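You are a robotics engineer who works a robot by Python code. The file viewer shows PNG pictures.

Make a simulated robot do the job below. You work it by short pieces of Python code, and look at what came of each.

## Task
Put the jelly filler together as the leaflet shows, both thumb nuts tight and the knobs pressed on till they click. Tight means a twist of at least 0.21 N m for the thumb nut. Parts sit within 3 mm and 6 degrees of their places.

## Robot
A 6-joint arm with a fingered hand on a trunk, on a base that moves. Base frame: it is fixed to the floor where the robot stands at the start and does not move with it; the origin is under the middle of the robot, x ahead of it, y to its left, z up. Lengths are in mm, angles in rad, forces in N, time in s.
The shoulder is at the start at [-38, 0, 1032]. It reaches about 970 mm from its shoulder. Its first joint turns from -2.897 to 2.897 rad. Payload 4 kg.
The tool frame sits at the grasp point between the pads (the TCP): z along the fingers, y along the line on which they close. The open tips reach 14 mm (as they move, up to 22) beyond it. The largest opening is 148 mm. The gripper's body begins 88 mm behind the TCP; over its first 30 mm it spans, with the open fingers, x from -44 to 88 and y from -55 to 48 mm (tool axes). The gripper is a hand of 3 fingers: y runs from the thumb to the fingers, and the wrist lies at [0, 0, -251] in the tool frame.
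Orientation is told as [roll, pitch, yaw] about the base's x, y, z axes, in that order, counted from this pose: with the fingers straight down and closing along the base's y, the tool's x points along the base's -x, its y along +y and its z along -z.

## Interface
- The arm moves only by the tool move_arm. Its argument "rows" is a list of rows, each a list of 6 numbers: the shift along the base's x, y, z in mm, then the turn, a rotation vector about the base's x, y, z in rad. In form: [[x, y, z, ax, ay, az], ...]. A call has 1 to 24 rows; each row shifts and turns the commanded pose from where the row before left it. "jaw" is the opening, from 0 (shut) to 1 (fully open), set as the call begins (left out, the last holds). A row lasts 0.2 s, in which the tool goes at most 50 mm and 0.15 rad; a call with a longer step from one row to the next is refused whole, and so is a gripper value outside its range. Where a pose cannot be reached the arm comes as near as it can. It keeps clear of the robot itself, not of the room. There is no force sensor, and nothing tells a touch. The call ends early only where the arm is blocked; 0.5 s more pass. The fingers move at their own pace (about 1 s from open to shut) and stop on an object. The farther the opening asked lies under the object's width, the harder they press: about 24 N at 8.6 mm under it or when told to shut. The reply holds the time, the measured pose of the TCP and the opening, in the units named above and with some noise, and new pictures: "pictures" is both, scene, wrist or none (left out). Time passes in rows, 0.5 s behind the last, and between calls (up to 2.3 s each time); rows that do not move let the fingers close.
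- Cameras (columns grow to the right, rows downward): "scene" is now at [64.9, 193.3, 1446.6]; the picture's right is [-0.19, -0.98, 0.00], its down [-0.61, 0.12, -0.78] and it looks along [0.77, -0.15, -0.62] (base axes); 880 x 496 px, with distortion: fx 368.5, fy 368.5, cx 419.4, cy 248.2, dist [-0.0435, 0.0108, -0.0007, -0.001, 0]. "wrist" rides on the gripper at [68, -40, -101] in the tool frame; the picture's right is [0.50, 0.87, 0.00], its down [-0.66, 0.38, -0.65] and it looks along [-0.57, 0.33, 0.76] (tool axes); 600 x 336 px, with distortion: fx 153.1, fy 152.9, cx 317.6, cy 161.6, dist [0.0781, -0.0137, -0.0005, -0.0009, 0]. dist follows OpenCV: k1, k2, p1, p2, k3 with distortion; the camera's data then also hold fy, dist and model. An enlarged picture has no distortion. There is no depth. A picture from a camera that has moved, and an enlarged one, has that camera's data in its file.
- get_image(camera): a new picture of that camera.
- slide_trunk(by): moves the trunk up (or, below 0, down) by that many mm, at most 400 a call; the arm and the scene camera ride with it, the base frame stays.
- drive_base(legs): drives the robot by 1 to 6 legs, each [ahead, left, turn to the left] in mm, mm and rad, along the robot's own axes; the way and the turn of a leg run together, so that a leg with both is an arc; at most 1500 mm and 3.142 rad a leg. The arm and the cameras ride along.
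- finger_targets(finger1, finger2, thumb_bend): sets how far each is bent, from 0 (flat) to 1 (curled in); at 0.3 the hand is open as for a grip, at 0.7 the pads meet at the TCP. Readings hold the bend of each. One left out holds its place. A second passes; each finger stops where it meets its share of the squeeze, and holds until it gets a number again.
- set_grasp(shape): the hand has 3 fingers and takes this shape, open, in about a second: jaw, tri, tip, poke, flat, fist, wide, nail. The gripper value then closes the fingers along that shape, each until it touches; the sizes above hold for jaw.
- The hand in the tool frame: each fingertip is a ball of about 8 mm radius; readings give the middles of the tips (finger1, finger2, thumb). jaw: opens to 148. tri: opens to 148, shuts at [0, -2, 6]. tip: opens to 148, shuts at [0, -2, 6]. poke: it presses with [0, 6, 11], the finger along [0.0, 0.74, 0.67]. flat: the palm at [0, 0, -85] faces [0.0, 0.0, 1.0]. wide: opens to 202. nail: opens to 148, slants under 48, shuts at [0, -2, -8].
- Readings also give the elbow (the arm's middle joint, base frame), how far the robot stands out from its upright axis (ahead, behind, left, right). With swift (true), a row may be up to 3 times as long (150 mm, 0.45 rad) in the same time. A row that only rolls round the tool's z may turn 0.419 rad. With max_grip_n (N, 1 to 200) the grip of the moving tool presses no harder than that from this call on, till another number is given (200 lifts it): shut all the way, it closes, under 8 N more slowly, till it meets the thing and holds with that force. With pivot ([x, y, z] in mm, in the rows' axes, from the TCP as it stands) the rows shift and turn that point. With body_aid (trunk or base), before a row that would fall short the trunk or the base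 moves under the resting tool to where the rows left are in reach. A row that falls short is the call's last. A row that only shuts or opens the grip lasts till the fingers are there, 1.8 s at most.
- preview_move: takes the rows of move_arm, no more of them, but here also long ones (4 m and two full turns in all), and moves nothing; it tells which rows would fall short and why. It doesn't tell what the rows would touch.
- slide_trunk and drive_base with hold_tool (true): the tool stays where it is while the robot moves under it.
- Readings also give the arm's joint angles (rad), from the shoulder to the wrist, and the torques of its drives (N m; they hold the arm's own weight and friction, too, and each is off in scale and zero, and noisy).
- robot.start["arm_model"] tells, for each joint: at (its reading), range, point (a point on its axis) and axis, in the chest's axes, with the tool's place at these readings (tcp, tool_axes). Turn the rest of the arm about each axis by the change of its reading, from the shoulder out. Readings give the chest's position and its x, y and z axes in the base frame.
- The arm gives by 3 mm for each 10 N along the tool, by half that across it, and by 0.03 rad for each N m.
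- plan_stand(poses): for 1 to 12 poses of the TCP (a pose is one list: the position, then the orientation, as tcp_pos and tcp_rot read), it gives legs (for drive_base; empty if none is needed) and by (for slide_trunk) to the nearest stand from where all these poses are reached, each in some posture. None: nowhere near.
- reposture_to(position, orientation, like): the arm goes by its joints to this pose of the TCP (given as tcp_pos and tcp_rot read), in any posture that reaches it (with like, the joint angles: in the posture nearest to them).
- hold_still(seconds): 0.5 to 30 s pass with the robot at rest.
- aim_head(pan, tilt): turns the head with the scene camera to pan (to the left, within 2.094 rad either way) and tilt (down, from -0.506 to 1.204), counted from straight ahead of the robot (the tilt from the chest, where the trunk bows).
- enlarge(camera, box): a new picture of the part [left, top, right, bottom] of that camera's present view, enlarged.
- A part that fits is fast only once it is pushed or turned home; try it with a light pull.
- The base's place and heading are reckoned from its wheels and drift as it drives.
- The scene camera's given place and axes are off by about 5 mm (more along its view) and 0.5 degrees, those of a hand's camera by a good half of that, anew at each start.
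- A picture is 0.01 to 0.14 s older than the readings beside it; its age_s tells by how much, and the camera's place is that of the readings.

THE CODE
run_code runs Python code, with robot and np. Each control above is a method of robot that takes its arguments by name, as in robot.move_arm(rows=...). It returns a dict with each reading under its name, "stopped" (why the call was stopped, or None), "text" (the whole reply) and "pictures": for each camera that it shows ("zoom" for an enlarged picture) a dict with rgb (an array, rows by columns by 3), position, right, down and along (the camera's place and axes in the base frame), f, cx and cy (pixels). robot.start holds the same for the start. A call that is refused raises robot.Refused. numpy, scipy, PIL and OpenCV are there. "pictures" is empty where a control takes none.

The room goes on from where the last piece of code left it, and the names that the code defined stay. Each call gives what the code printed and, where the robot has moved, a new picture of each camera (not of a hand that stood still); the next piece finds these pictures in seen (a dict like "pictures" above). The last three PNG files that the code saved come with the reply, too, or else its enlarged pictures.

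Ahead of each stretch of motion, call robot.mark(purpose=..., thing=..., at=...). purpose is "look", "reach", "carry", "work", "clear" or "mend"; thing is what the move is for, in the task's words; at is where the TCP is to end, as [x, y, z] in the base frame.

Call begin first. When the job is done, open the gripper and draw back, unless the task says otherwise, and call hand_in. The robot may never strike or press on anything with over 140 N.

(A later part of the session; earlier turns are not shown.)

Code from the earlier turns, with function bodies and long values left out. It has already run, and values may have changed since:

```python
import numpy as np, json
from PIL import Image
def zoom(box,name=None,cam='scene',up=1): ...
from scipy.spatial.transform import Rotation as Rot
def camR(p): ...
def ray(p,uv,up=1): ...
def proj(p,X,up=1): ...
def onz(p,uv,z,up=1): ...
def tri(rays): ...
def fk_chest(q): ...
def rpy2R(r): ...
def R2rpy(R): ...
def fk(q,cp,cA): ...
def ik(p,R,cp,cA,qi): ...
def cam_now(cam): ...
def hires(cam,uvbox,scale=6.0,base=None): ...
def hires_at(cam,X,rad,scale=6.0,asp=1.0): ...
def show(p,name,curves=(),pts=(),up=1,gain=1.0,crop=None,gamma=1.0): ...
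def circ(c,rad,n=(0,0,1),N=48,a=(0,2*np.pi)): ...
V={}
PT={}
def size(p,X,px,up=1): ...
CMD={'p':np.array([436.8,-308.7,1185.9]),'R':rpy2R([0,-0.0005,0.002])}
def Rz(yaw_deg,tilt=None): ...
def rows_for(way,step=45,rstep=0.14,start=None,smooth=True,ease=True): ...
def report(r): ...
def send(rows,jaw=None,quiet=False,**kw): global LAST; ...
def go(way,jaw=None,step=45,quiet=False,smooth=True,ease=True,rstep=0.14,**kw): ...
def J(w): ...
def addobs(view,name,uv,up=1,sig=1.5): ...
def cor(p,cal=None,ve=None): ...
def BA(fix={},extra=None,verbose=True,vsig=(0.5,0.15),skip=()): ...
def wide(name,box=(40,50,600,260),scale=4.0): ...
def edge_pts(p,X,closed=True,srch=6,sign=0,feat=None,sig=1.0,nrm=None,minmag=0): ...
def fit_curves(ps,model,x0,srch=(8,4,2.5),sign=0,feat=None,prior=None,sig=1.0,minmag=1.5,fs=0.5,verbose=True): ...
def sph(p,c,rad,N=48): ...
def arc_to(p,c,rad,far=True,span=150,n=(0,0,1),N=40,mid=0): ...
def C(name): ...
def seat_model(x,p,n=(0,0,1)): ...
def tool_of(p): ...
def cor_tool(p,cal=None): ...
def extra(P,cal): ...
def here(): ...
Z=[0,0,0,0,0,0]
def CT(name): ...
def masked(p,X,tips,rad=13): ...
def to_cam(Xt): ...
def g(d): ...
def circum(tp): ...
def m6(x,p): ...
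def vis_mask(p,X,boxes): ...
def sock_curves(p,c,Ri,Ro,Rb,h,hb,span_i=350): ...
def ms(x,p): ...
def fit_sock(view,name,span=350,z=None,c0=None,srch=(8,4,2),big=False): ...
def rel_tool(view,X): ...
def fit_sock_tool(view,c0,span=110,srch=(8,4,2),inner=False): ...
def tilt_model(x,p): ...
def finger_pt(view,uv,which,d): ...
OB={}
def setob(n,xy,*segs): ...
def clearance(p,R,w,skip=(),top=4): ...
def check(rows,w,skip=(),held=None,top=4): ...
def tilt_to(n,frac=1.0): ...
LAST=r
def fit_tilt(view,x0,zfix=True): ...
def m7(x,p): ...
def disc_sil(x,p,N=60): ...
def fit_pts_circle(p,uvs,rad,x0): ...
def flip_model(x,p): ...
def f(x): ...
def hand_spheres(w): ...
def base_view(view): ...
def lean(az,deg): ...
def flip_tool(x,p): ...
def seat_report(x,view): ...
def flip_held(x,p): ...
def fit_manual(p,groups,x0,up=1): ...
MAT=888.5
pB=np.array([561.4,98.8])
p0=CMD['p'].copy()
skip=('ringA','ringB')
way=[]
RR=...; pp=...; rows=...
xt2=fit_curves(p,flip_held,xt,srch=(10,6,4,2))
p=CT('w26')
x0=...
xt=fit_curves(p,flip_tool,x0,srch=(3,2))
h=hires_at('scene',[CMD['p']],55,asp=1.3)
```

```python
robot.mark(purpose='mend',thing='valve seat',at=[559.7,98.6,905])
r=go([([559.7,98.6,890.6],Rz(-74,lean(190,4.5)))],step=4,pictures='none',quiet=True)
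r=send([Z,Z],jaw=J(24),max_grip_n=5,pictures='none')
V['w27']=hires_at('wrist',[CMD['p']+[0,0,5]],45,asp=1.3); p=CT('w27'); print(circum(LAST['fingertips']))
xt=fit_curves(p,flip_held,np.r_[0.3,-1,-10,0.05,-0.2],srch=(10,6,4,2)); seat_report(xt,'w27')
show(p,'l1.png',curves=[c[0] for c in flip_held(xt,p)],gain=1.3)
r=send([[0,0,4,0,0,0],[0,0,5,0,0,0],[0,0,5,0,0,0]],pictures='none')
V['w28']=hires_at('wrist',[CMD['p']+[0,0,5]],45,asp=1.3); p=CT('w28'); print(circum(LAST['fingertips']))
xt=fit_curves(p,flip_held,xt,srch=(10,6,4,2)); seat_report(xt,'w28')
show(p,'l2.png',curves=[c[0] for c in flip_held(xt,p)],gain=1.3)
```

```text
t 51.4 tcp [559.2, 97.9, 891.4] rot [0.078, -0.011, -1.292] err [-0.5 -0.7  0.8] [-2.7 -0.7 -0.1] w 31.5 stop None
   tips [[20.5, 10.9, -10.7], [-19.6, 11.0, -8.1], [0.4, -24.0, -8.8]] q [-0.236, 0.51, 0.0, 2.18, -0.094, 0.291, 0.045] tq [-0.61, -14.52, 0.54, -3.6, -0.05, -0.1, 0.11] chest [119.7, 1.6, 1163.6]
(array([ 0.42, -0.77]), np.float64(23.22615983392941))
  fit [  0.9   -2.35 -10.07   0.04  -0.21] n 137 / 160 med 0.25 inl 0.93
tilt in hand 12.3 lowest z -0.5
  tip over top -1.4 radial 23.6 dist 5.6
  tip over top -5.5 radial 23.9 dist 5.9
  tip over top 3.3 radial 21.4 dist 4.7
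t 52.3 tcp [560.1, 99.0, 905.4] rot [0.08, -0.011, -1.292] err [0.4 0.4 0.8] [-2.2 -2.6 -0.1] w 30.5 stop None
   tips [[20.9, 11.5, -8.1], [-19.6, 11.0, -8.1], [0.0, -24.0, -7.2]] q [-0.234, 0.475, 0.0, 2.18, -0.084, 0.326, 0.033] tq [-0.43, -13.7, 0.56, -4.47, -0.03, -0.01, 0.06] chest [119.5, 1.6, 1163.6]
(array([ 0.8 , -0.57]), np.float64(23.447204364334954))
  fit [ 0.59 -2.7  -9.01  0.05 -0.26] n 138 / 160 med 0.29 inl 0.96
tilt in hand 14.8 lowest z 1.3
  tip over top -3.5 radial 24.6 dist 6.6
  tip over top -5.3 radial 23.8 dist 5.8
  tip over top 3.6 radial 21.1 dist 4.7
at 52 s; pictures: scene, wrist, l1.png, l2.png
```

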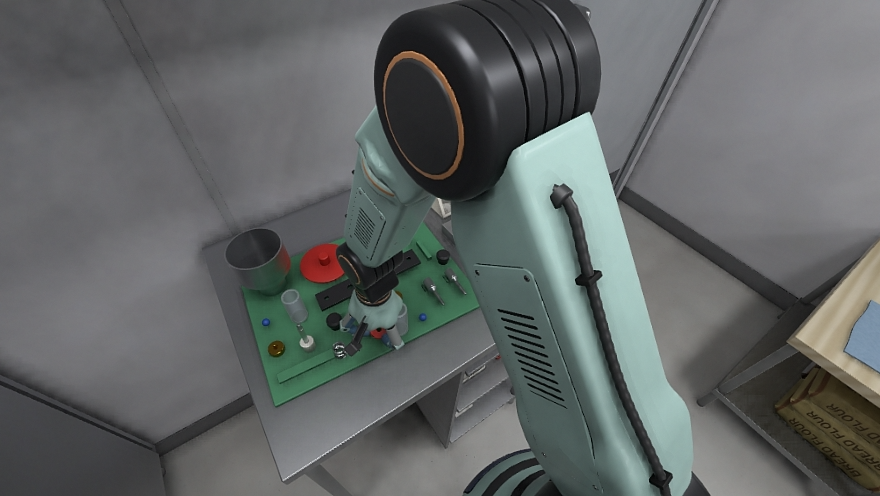

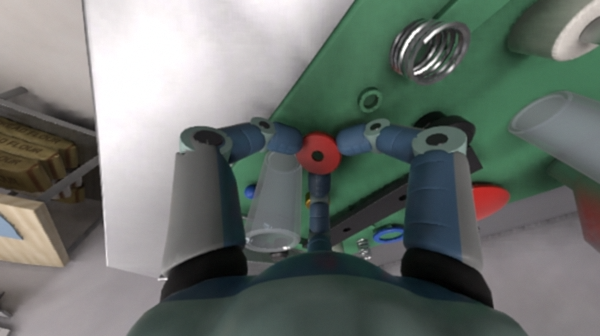

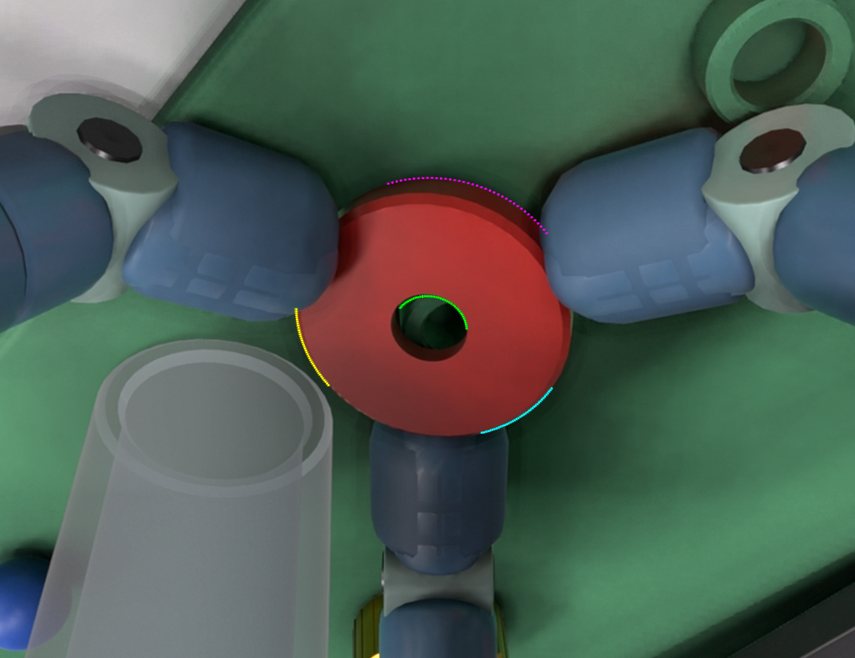

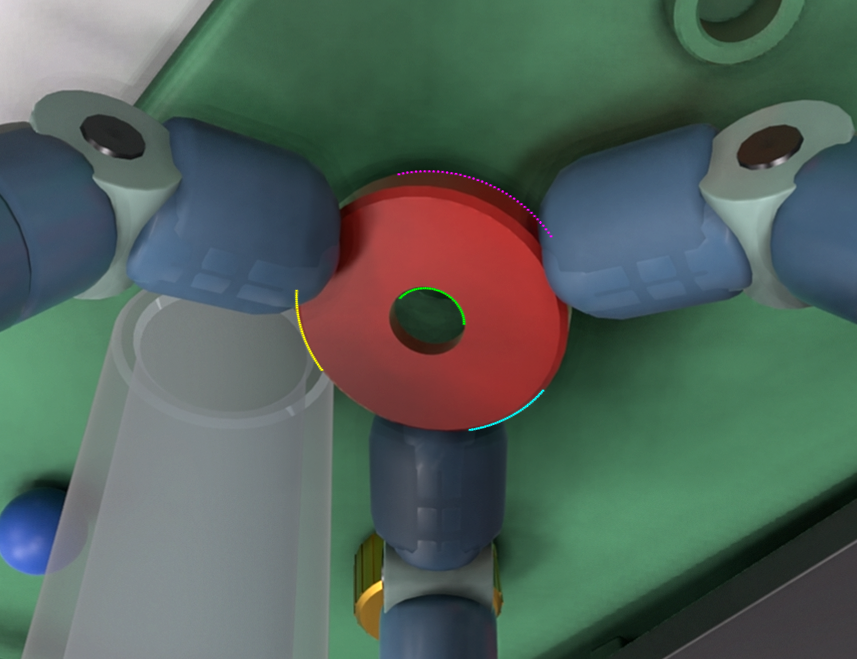

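```python
ex=PT['sockH']-(PT['sockL']+PT['sockR'])/2; ey=PT['sockL']-PT['sockR']; ey[2]=0; ey/=np.linalg.norm(ey); ex=np.array([ey[1],-ey[0],0]); B0=(PT['sockL']+PT['sockR'])/2; B0[2]=911.9
print('base yaw',np.degrees(np.arctan2(ex[1],ex[0])),B0)
def toB(X): d=np.array(X)-B0; return np.array([d@ex,d@ey,d[2]])
def frB(x,y,z): return B0+x*ex+y*ey+np.array([0,0,z])
for n in ('FLtop','FRtop','rodL','rodR','sockH','rodLb'): print(n,toB(PT[n]))
robot.mark(purpose='mend',thing='valve seat',at=[560,98,978])
r=go([([560,99,978],Rz(-76))],step=22,pictures='none')
V['w29']=hires_at('wrist',[CMD['p']+[0,0,5]],45,asp=1.3); p=CT('w29'); print(circum(LAST['fingertips']))
xt=fit_curves(p,flip_held,xt,srch=(10,6,4,2)); seat_report(xt,'w29')
show(p,'l2.png',curves=[c[0] for c in flip_held(xt,p)],gain=1.3)
```

```text
base yaw 7.884155219725606 [ 628.47 -294.72  911.9 ]
FLtop [-44.29 123.64  -0.97]
FRtop [ -45.   -121.98    3.02]
rodL [  0.82  99.86 103.66]
rodR [ -0.21 -99.03 105.68]
sockH [105.09  -0.18  15.96]
rodLb [ -0.45 100.19   0.4 ]
t 53.8 tcp [560.0, 100.1, 979.7] rot [0.003, -0.001, -1.328] err [0.  1.1 1.7] [-0.2 -3.2 -1.5] w 30.4 stop None
   tips [[20.9, 11.5, -8.1], [-19.6, 11.0, -8.1], [0.0, -24.0, -7.2]] q [-0.234, 0.332, 0.0, 2.098, -0.033, 0.627, 0.019] tq [-0.72, -12.95, 0.43, -5.7, -0.05, 0.08, 0.08] chest [119.6, 1.6, 1163.6]
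(array([ 0.8 , -0.57]), np.float64(23.447204364334954))
  fit [ 0.25 -2.78 -8.4   0.07 -0.28] n 134 / 160 med 0.28 inl 0.95
tilt in hand 16.3 lowest z 2.3
  tip over top -2.9 radial 24.9 dist 6.9
  tip over top -5.3 radial 23.6 dist 5.6
  tip over top 4.6 radial 20.7 dist 5.4
at 54 s; pictures: scene, wrist, l2.png
```

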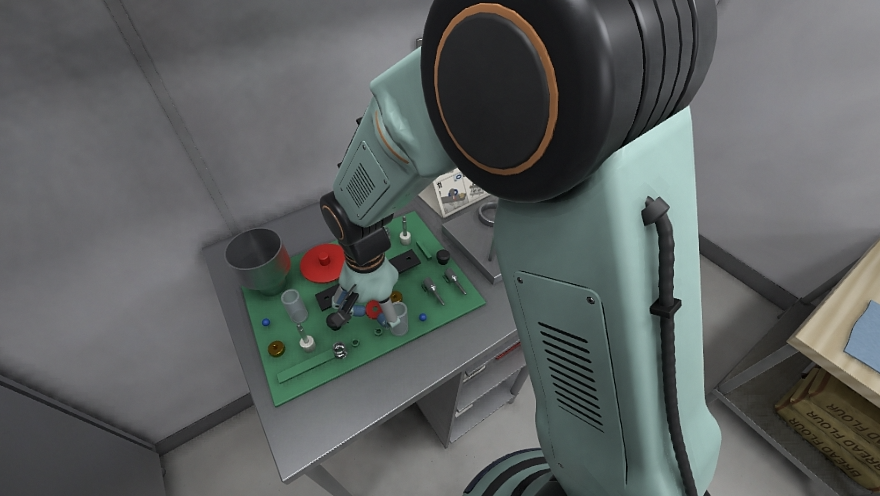

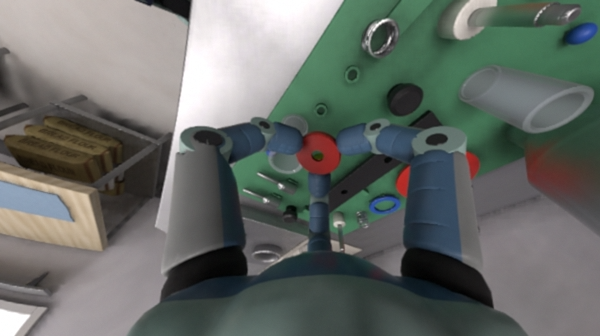

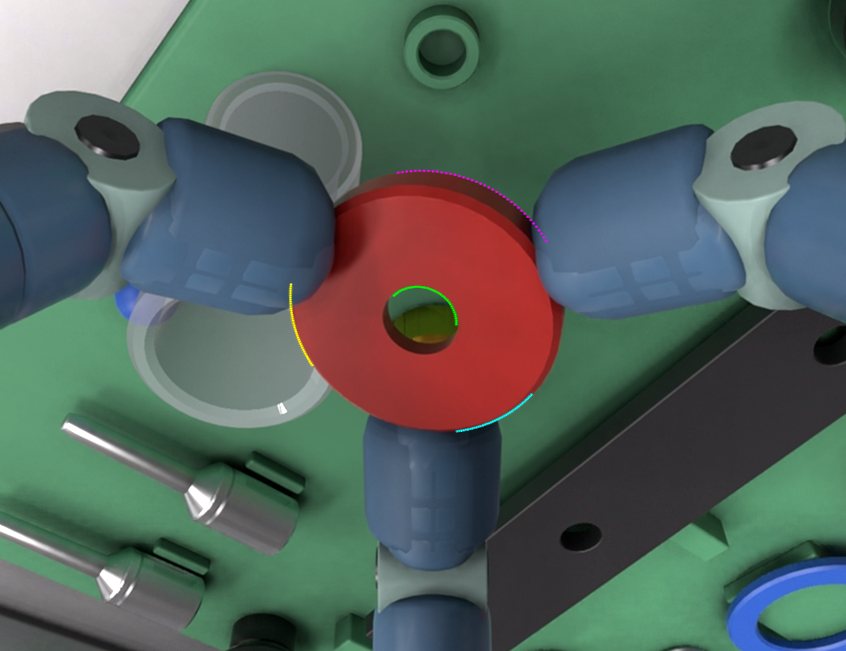

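```python
tg=frB(-38,0,22)
robot.mark(purpose='mend',thing='valve seat',at=tg.tolist())
way=[([556,20,978],Rz(-62),42),([538,-120,955],Rz(-36),46),([535,-250,945],Rz(-22.1),46),(frB(-60,0,26),Rz(-22.1),35),(tg,Rz(-22.1),20)]
rows=rows_for(way); check(rows,30); print(len(rows))
r=send(rows,pictures='none')
p=wide('w30',(130,20,520,260),4.5); p=CT('w30'); print(circum(LAST['fingertips']))
xt=fit_curves(p,flip_held,xt,srch=(10,6,4,2)); seat_report(xt,'w30')
pb=base_view('w30')
edge=np.array([frB(-45,y,0) for y in np.linspace(-120,120,120)]); edge2=edge-[0,0,26]
show(pb,'l1.png',curves=[edge,edge2,circ(PT['sockL'],21.4),circ(PT['sockR'],21.4)],gain=1.1)
```

```text
clear: [(1.3, 'rodL', 'f2', 7), (9.4, 'tubeR', 'f1', 2), (13.3, 'sockL', 'f2', 11), (13.9, 'sockR', 'f2', 11)]
12
t 56.6 tcp [590.6, -301.3, 934.0] rot [-0.005, 0.003, -0.392] err [-0.23 -1.37  0.1 ] [-3.5  4.7 -6.3] w 29.9 stop None
   tips [[20.4, 9.4, -9.0], [-20.4, 9.2, -7.6], [0.4, -23.9, -8.9]] q [0.607, 0.651, 0.0, 1.691, 0.068, 0.731, -1.834] tq [0.78, -18.71, 0.64, -5.43, 0.02, -0.03, 0.07] chest [119.7, 1.6, 1163.6]
(array([ 0.05, -1.03]), np.float64(22.868489633997722))
  fit [ 0.37 -3.49 -7.83  0.04 -0.34] n 118 / 160 med 0.26 inl 0.94
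tilt in hand 18.8 lowest z 3.5
  tip over top -2.2 radial 23.7 dist 5.7
  tip over top -5.1 radial 23.8 dist 5.8
  tip over top 7.5 radial 19.0 dist 7.6
at 57 s; pictures: scene, wrist, l1.png
```

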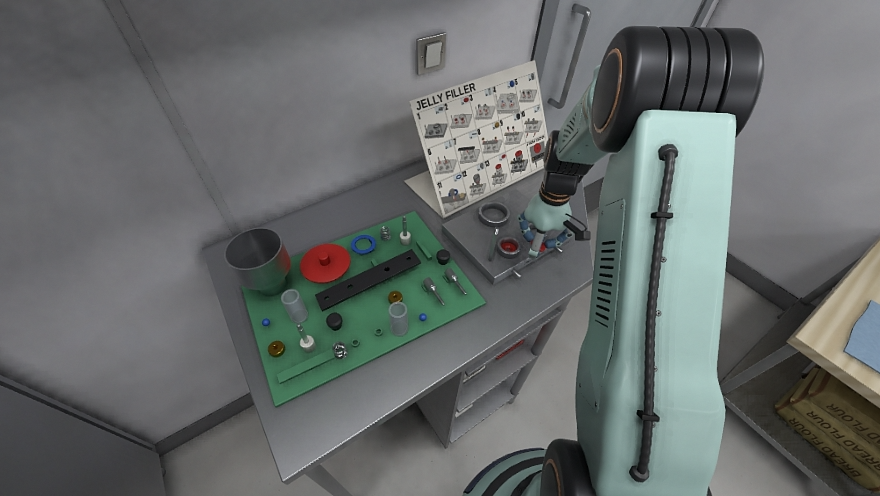

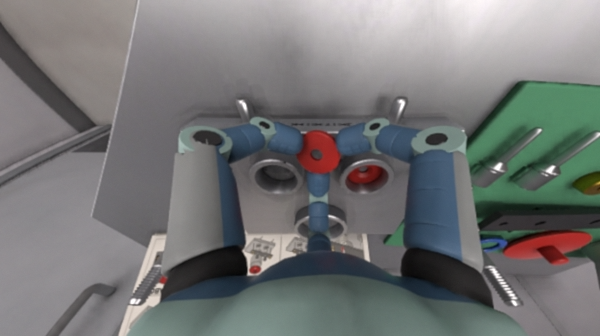

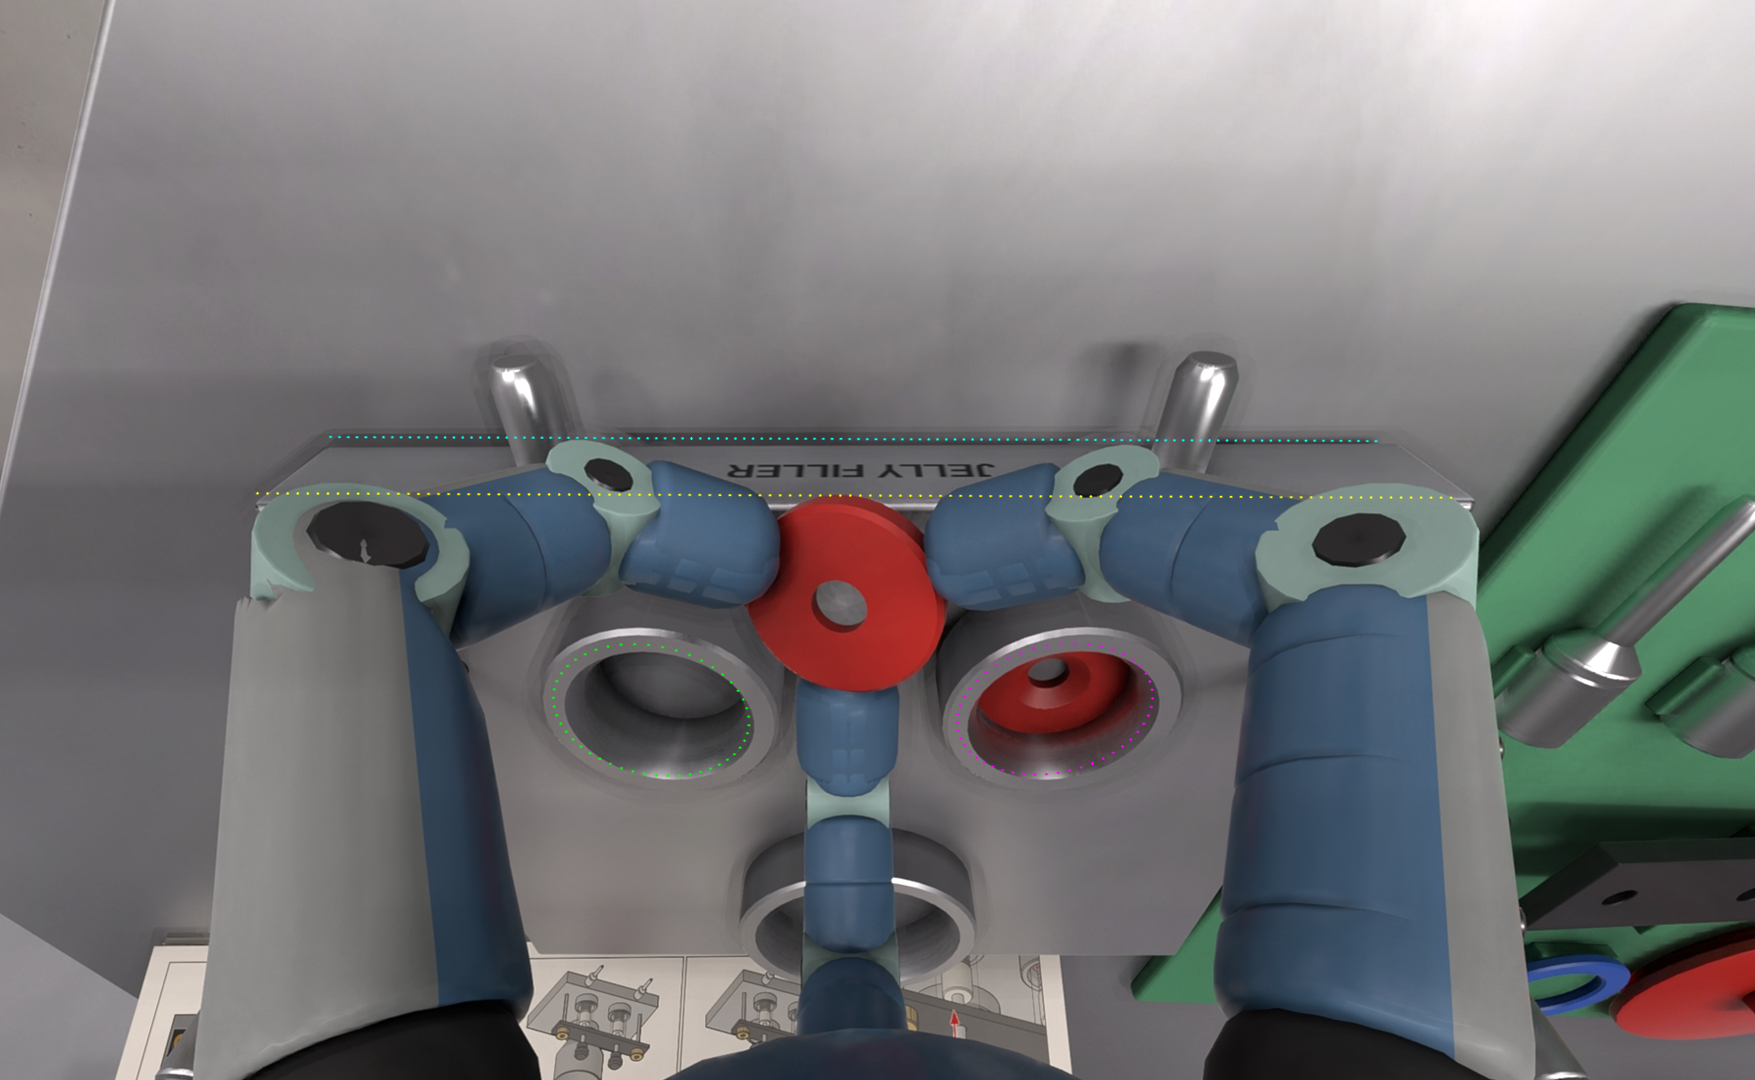

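```python
def Bframe(x):
    a=np.radians(x[3]); e1=np.array([np.cos(a),np.sin(a),0]); e2_=np.array([-np.sin(a),np.cos(a),0])
    return lambda u,v,w: np.array(x[:3])+u*e1+v*e2_+np.array([0,0,w])
def base_model(x,p,which=(1,-1),span=350):
    F=Bframe(x); cs=[]
    for s_ in which: cs+=[(arc_to(p,F(0,45*s_,18),21.3,False,span,N=60),{})]
    return cs
xb=fit_curves(pb,base_model,np.r_[B0+[2,0,0],7.9],srch=(8,4,2))
F=Bframe(xb)
edge=np.array([F(-45,y,0) for y in np.linspace(-120,120,120)]); edge2=edge-[0,0,26]
show(pb,'l1.png',curves=[edge,edge2]+[c[0] for c in base_model(xb,pb)],gain=1.1,crop=[200,300,1550,850])
for uv in [(850,508),(1470,505),(262,505)]: print(toB(onz(pb,uv,xb[2]))-toB(xb[:3]))
n=np.array([xt[3],xt[4],-1]); n/=np.linalg.norm(n); sc=CMD['p']+CMD['R']@(xt[:3]-3*n); print('seat',toB(sc)-toB(xb[:3]))
```

```text
fit [ 630.3  -292.61  912.08    8.17] n 100 / 120 med 0.23 inl 0.76
[-44.24  -2.79   0.  ]
[-45.46 122.92   0.  ]
[ -44.43 -122.2     0.  ]
seat [-41.58  -3.9   26.81]
at 57 s; pictures: l1.png
```

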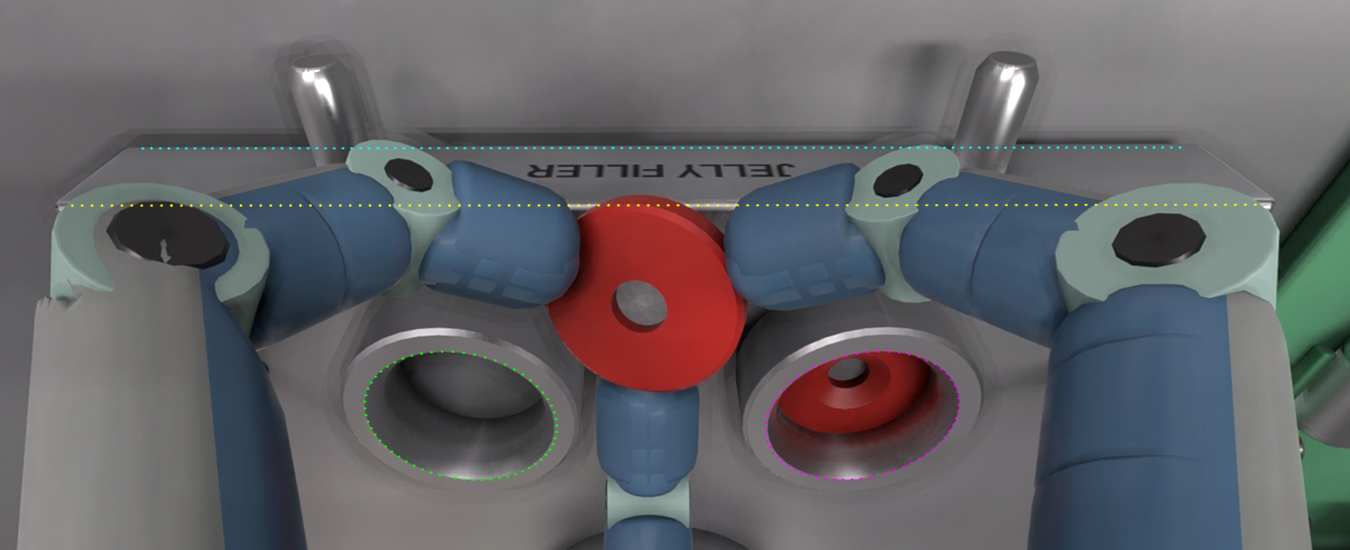

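```python
tg=CMD['p']+3.5*ex+2.3*ey+[0,0,-19.5]
robot.mark(purpose='mend',thing='valve seat',at=tg.tolist())
r=go([(tg+[0,0,8],None,12),(tg,None,8)],pictures='none',ease=False,smooth=False,quiet=True)
r=send([Z,Z],jaw=J(46),pictures='none')
V['w31']=hires_at('wrist',[CMD['p']],55,asp=1.4); pb=base_view('w31')
x4=fit_curves(pb,flip_model,np.r_[F(-38,0,5.9),0,0,5.9],srch=(16,8,4,2),prior=lambda y:np.r_[y[3:5]*300,(y[5]-5.9)*20]); print(toB(x4[:3])-toB(xb[:3]))
show(pb,'l1.png',curves=[edge]+[c[0] for c in flip_model(x4,pb)],gain=1.1)
V['s31']=hires_at('scene',[[565,-180,900],[596,-424,900],[790,-210,900],[638,-395,1020],[780,-440,910]],25)
a=V['s1base']['rgb'].astype(float); b=V['s31']['rgb'].astype(float); print(a.shape,b.shape,V['s1base']['cx'],V['s31']['cx'],V['s1base']['cy'],V['s31']['cy'])
h_,w_=min(a.shape[0],b.shape[0]),min(a.shape[1],b.shape[1])
Image.fromarray(np.dstack([a[:h_,:w_].mean(2),b[:h_,:w_].mean(2),b[:h_,:w_].mean(2)]).clip(0,255).astype(np.uint8)).resize((w_*3//2,h_*3//2)).save('l2.png')
```

```text
t 58.8 tcp [592.6, -298.0, 915.4] rot [-0.005, 0.001, -0.392] err [-1.38 -0.83  1.  ] [-4.2  2.8 -6.3] w 47.4 stop None
   tips [[27.2, 14.3, -8.6], [-26.9, 15.3, -8.5], [-0.1, -30.9, -8.5]] q [0.599, 0.682, 0.0, 1.693, 0.07, 0.695, -1.829] tq [0.56, -18.19, 0.6, -5.7, -0.08, -0.01, 0.07] chest [119.7, 1.6, 1163.6]
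  fit [ 592.34 -298.99  916.2    -0.01   -0.      5.51] n 113 / 120 med 0.19 inl 0.98
[-38.48  -1.11   4.12]
(681, 812, 3) (681, 812, 3) -162.25859062746122 -162.18597858585576 415.90371307456576 416.00851762439555
at 59 s; pictures: scene, wrist, l1.png, l2.png
```

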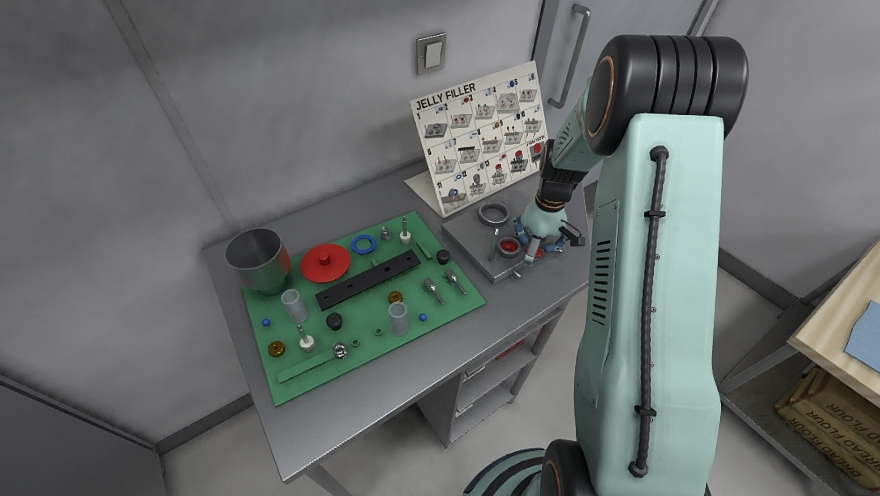

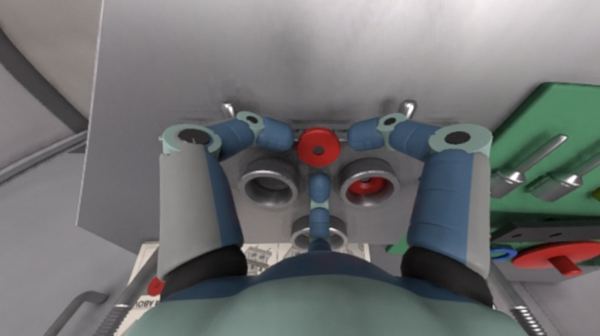

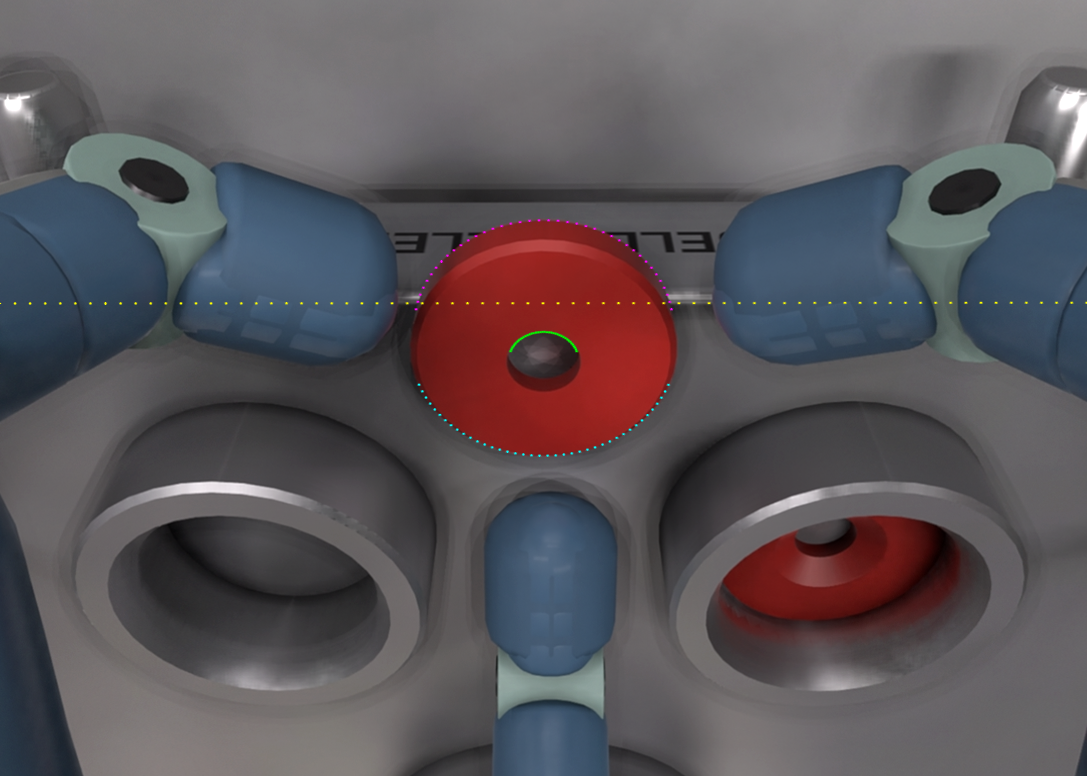

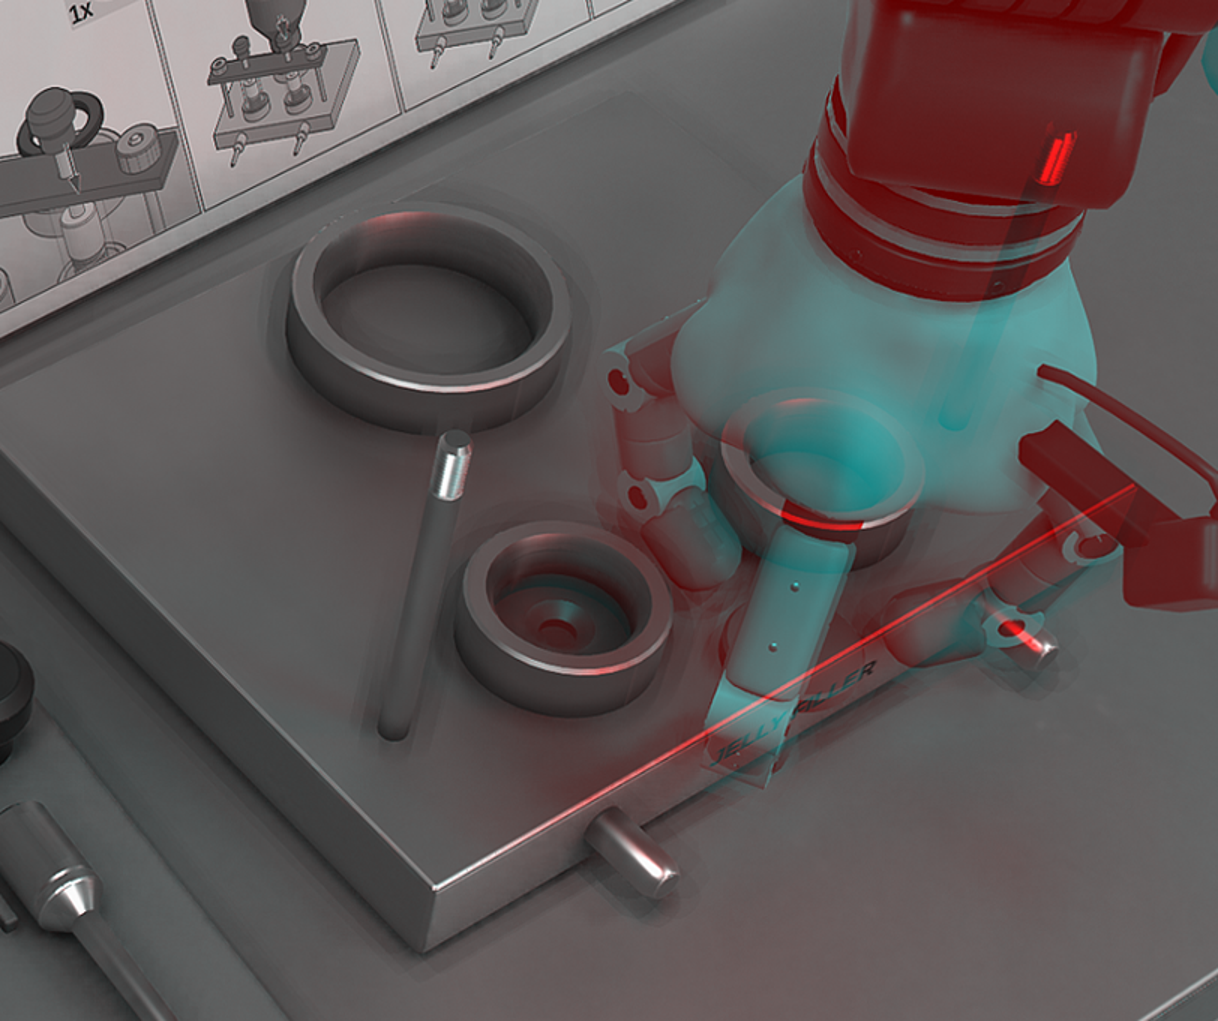

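```python
BOX={}
def setbox(n,c,yaw,half): BOX[n]=(np.array(c,float),Rot.from_euler('z',yaw,degrees=True).as_matrix(),np.array(half,float))
TAB=885.0
setbox('plate',frB(55,0,-13.5),8.0,[100,122.5,13]); setbox('table',[700,-50,TAB-20],7.4,[290,450,20]); setbox('mat',[680,98,MAT-3],2.9,[160,228,3])
setbox('spigL',frB(-57,67.5,-13),8.0,[12,5,5]); setbox('spigR',frB(-57,-67.5,-13),8.0,[12,5,5])
_cl=clearance
def clearance(p,R,w,skip=(),top=4):
    out=_cl(p,R,w,skip,top=99); S,lab=hand_spheres(w); X=p+S[:,:3]@R.T
    for n,(c,Rb,hf) in BOX.items():
        if n in skip: continue
        q=np.abs((X-c)@Rb)-hf; d=np.linalg.norm(np.maximum(q,0),axis=1)+np.minimum(q.max(1),0)-S[:,3]
        out.append((round(float(d.min()),1),n,lab[d.argmin()]))
    return sorted(out)[:top]
def check(rows,w,skip=(),held=None,top=4,start=None):
    p=(start or CMD)['p'].copy();R=(start or CMD)['R'].copy(); worst={}
    for i,rw in enumerate(rows):
        for k in range(4):
            p=p+np.array(rw[:3])/4; R=Rot.from_rotvec(np.array(rw[3:])/4).as_matrix()@R
            res=clearance(p,R,w(i) if callable(w) else w,skip,top=99)
            if held is not None:
                for n,segs in OB.items():
                    if n in skip: continue
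                    res.append((round(min(max(np.linalg.norm(p[:2]-c)-rad-held[0],p[2]-held[1]-z1) for c,rad,z0,z1 in segs),1),n,'held'))
            for d,n,l in res:
                if n not in worst or d<worst[n][0]: worst[n]=(float(d),n,l,i)
    o=sorted(worst.values()); print('clear:',o[:top]); return o[0][0]
def qpath(rows,start=None):
    p=(start or CMD)['p'].copy();R=(start or CMD)['R'].copy(); q=np.array(LAST['joint angles']); cp=np.array([119.65,1.6,1163.6]); cA=np.array(LAST['chest axes']); out=[]
    for rw in rows:
        p=p+np.array(rw[:3]); R=Rot.from_rotvec(rw[3:]).as_matrix()@R; q,e=ik(p,R,cp,cA,q); out.append(np.r_[q[[0,1,3,4,5,6]],e])
    return np.array(out)
th=50
Rp=Rz(-82,lean(188,th))
E0=F(-45,-1,0); E0[2]=911.0
def uz(u,z): return E0+u*ex+np.array([0,0,z])
pre=uz(-26,11); pin=uz(-1.4,10.3)
w1=[(uz(0,35),Rz(-28),25),(uz(-40,52),Rz(-50,lean(188,15)),30)]
rows1=rows_for(w1); check(rows1,46)
st={'p':w1[-1][0],'R':w1[-1][1]}
SHAPE='jaw'; print(clearance(st['p'],st['R'],148))
rows2=rows_for([(uz(-42,30),Rp),(pre,Rp,15)],start=st); check(rows2,lambda i:max(33,148-28*i),start=st)
print(clearance(pin,Rp,33),clearance(pin,Rp,20))
print(qpath(rows1+rows2))
print(robot.preview_move(rows=rows1+rows2)['text'])
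```

```text
clear: [(5.0, 'plate', 'f2', 0), (6.0, 'sockL', 'f2', 0), (9.7, 'sockR', 'f2', 0), (22.2, 'spigL', 'f1', 0)]
[(38.0, 'sockR', 'f2'), (45.5, 'table', 'th'), (47.6, 'spigL', 'f1'), (48.5, 'rodR', 'f2')]
clear: [(4.6, 'table', 'th', 8), (11.6, 'plate', 'f1', 8), (24.8, 'sockL', 'f1', 8), (25.3, 'sockR', 'f2', 8)]
[(2.3, 'sockL', 'f1'), (2.9, 'plate', 'th'), (3.2, 'sockR', 'f2'), (3.9, 'table', 'th')] [(-1.3, 'plate', 'th'), (6.6, 'sockL', 'f1'), (7.5, 'sockR', 'f2'), (8.8, 'table', 'th')]
[[ 0.6   0.66  1.7   0.07  0.72 -1.8   0.  ]
 [ 0.62  0.62  1.72  0.08  0.73 -1.75  0.  ]
 [ 0.66  0.57  1.79  0.19  0.67 -1.77  0.  ]
 [ 0.7   0.53  1.86  0.31  0.61 -1.81  0.  ]
 [ 0.75  0.5   1.93  0.46  0.55 -1.87  0.  ]
 [ 0.77  0.48  1.97  0.55  0.53 -1.92  0.  ]
 [ 0.79  0.48  1.99  0.67  0.52 -2.01  0.  ]
 [ 0.84  0.49  2.03  0.92  0.53 -2.2   0.  ]
 [ 0.88  0.51  2.07  1.15  0.57 -2.37  0.  ]
 [ 0.92  0.54  2.1   1.36  0.63 -2.52  0.  ]
 [ 0.96  0.57  2.14  1.53  0.7  -2.65  0.  ]
 [ 0.99  0.61  2.17  1.68  0.79 -2.74  0.  ]
 [ 1.    0.65  2.19  1.79  0.86 -2.8   0.  ]
 [ 0.99  0.68  2.18  1.81  0.86 -2.81  0.  ]
 [ 0.97  0.7   2.16  1.83  0.86 -2.82  0.  ]]
every row is in reach
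fingertips at the last pose, as now bent (base frame): [[559.0, -277.0, 940.0], [567.0, -330.0, 939.0], [534.0, -308.0, 904.0]]
at 59 s; pictures: scene, wrist
```

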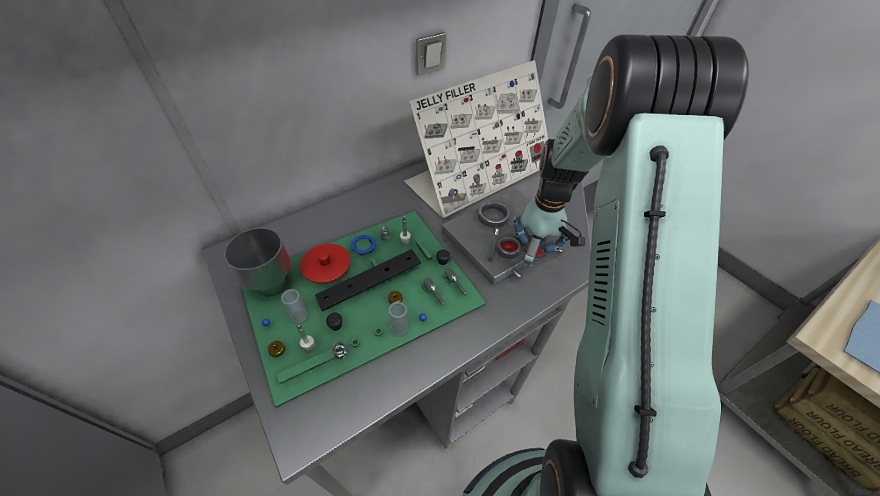

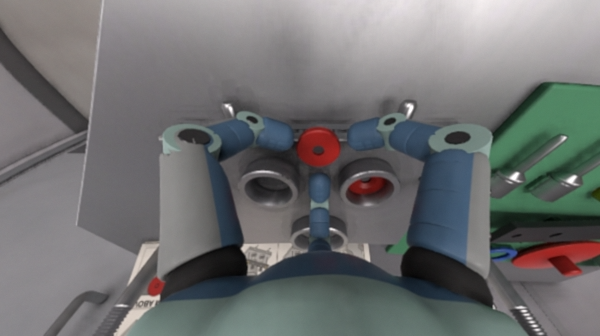

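```python
robot.mark(purpose='mend',thing='valve seat',at=pre.tolist())
SHAPE='nail'; r=send(rows1,pictures='none',quiet=True)
r=robot.set_grasp(shape='jaw'); LAST=r; SHAPE='jaw'
rows=rows_for([(uz(-44,50),Rp),(uz(-36,24),Rp,14),(pre+[0,0,1],Rp,10)])
if check(rows,lambda i:max(33,148-14*i))>2:
    r=send(rows,jaw=J(33),max_grip_n=12,pictures='none')
V['w32']=hires_at('wrist',[uz(-10,0)],60,asp=1.4); pb=base_view('w32')
edge=np.array([uz(0,0)+y*ey for y in np.linspace(-60,60,60)])
show(pb,'l1.png',curves=[edge,edge-[0,0,26],circ(uz(6.5,5.9),17),circ(uz(6.5,0),18)],gain=1.1)
V['s32']=hires_at('scene',[uz(-10,0)],60,asp=1.4); show(C('s32'),'l2.png',up=2,gain=1.3)
```

```text
clear: [(5.6, 'table', 'th', 10), (12.5, 'plate', 'f1', 10), (24.8, 'sockL', 'f1', 10), (25.3, 'sockR', 'f2', 10)]
t 64.2 tcp [559.6, -305.1, 923.1] rot [0.868, 0.004, -1.427] err [-0.54 -1.54  0.1 ] [3.3 5.2 4.2] w 32.8 stop None
   tips [[21.0, 12.0, 6.2], [-20.8, 11.6, 5.9], [0.5, -25.0, 6.0]] q [0.979, 0.693, 0.0, 2.159, 1.813, 0.853, -2.806] tq [0.36, -15.98, 0.65, -3.57, 0.21, 0.64, 0.12] chest [119.7, 1.7, 1163.6]
at 64 s; pictures: scene, wrist, l1.png, l2.png
```

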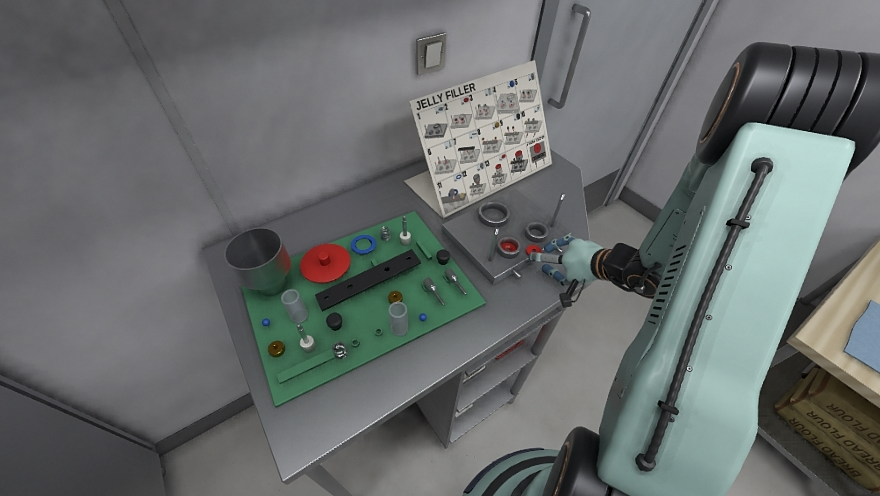

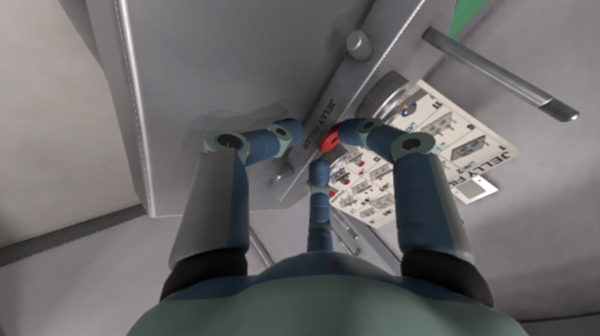

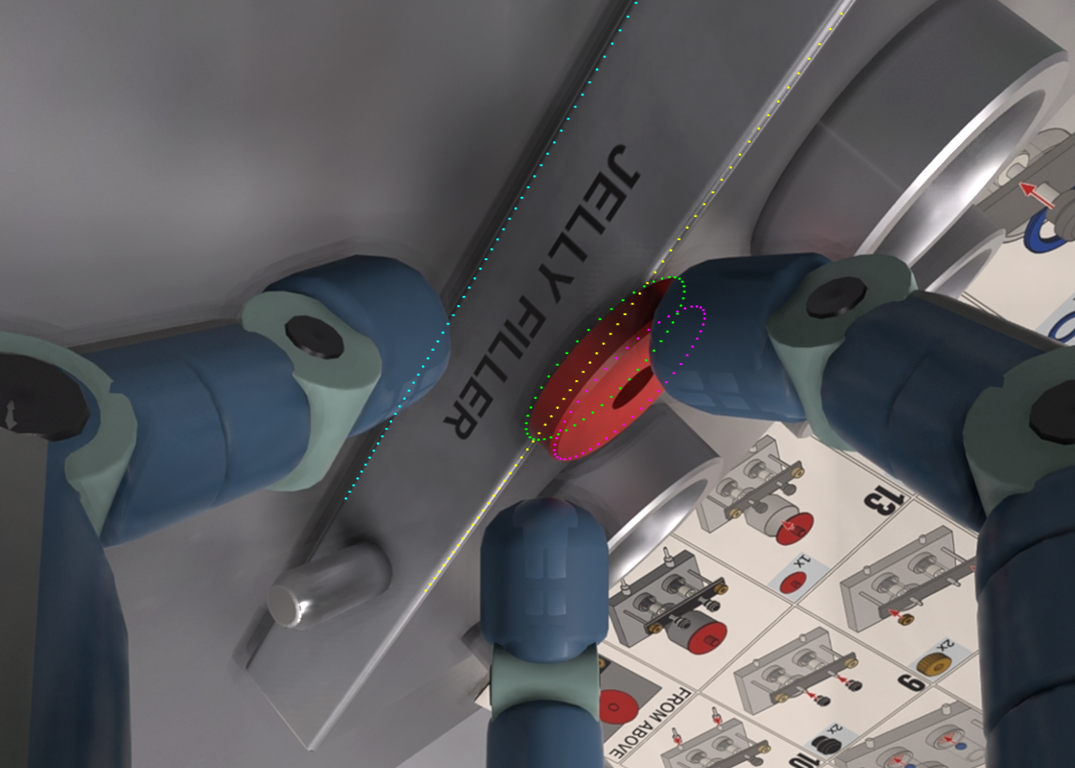

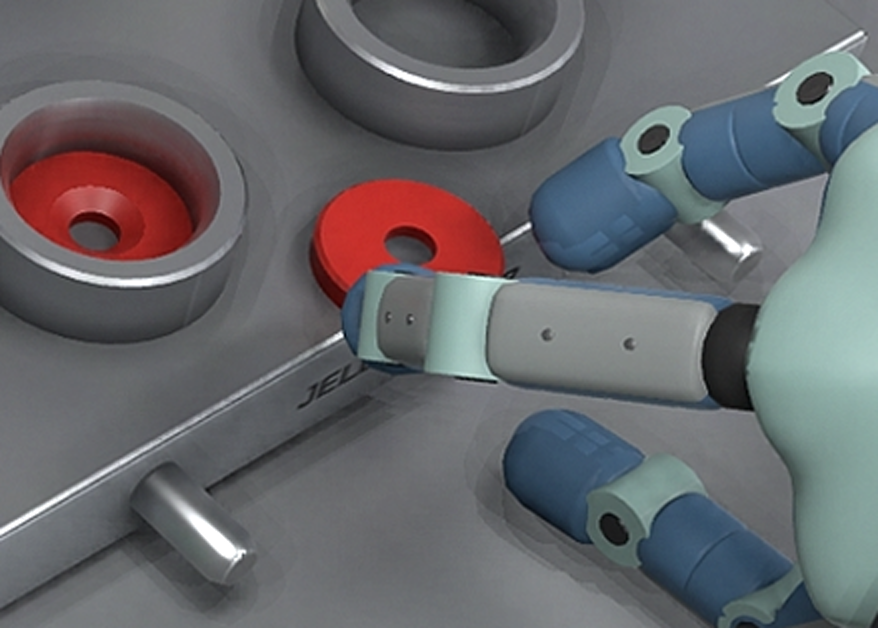

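```python
pin=uz(-1.8,11.0)+0.5*ey
robot.mark(purpose='mend',thing='valve seat',at=pin.tolist())
r=go([(pin,None)],step=9,pictures='none')
V['w33']=hires_at('wrist',[uz(0,0)],45,asp=1.4); pb=base_view('w33')
show(pb,'l1.png',curves=[edge,circ(uz(6.5,5.9),17),circ(uz(6.5,0),18)],gain=1.2)
V['s33']=hires_at('scene',[uz(0,0)],50,asp=1.4); show(C('s33'),'l2.png',up=2,gain=1.3)
```

```text
t 65.2 tcp [584.8, -298.6, 923.2] rot [0.868, 0.002, -1.427] err [0.75 1.14 1.2 ] [1.3 4.9 4.2] w 32.9 stop None
   tips [[21.0, 12.0, 6.2], [-20.8, 11.6, 5.9], [0.5, -25.0, 6.0]] q [0.923, 0.7, 0.0, 2.126, 1.847, 0.831, -2.779] tq [0.99, -15.89, 0.47, -3.23, 0.25, 0.71, 0.06] chest [119.8, 1.7, 1163.6]
at 65 s; pictures: scene, wrist, l1.png, l2.png
```

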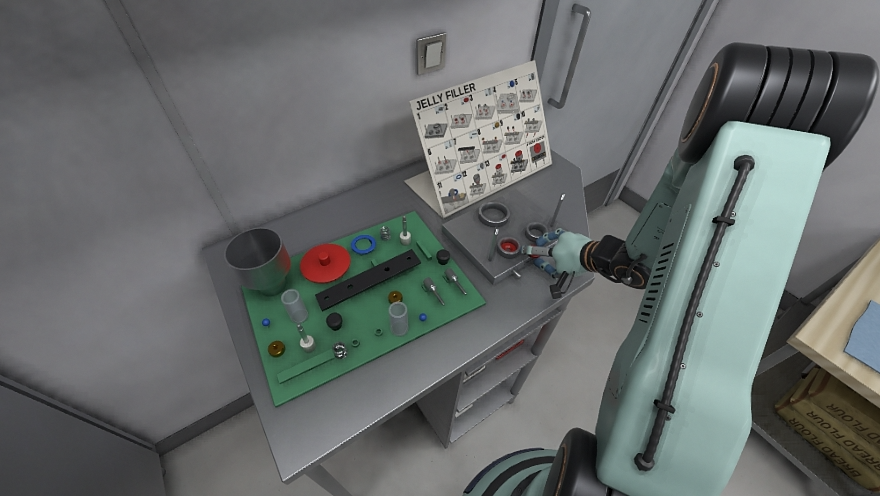

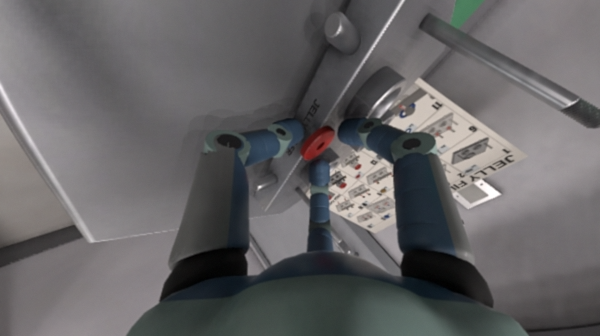

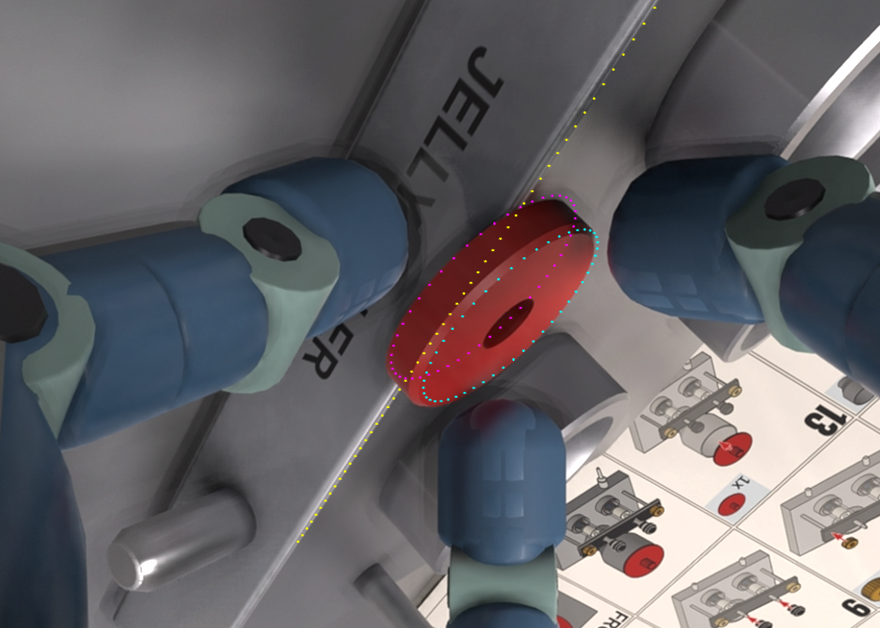

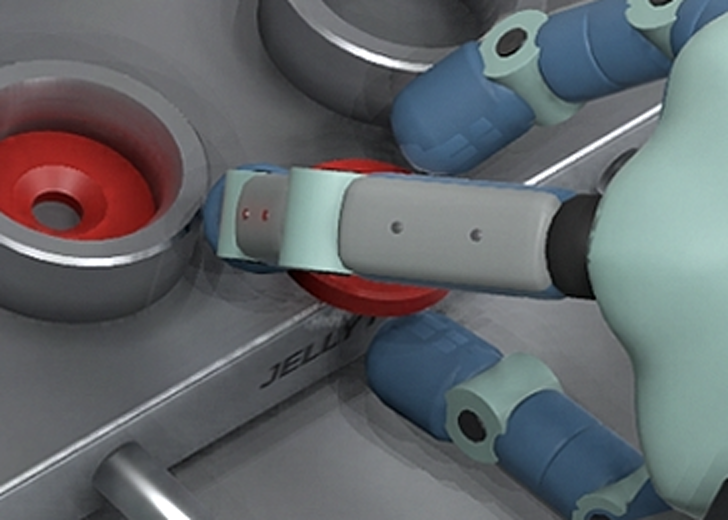

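```python
r=send([Z,Z],jaw=J(14),max_grip_n=6,pictures='none')
V['w34']=hires_at('wrist',[uz(0,0)],45,asp=1.4); pb=base_view('w34')
show(pb,'l1.png',gain=1.3)
V['s34']=hires_at('scene',[uz(0,0)],50,asp=1.4); show(C('s34'),'l2.png',up=2,gain=1.3)
```

```text
t 66.4 tcp [584.7, -298.9, 923.7] rot [0.872, 0.0, -1.428] err [0.65 0.84 1.7 ] [-0.1  0.7  3.2] w 22.1 stop None
   tips [[14.6, 9.2, 5.8], [-16.3, 9.3, 5.2], [0.0, -15.1, 4.0]] q [0.923, 0.7, 0.0, 2.126, 1.848, 0.833, -2.78] tq [0.85, -14.9, 0.77, -2.82, 0.02, 0.41, 0.05] chest [119.7, 1.6, 1163.6]
at 66 s; pictures: scene, wrist, l1.png, l2.png
```

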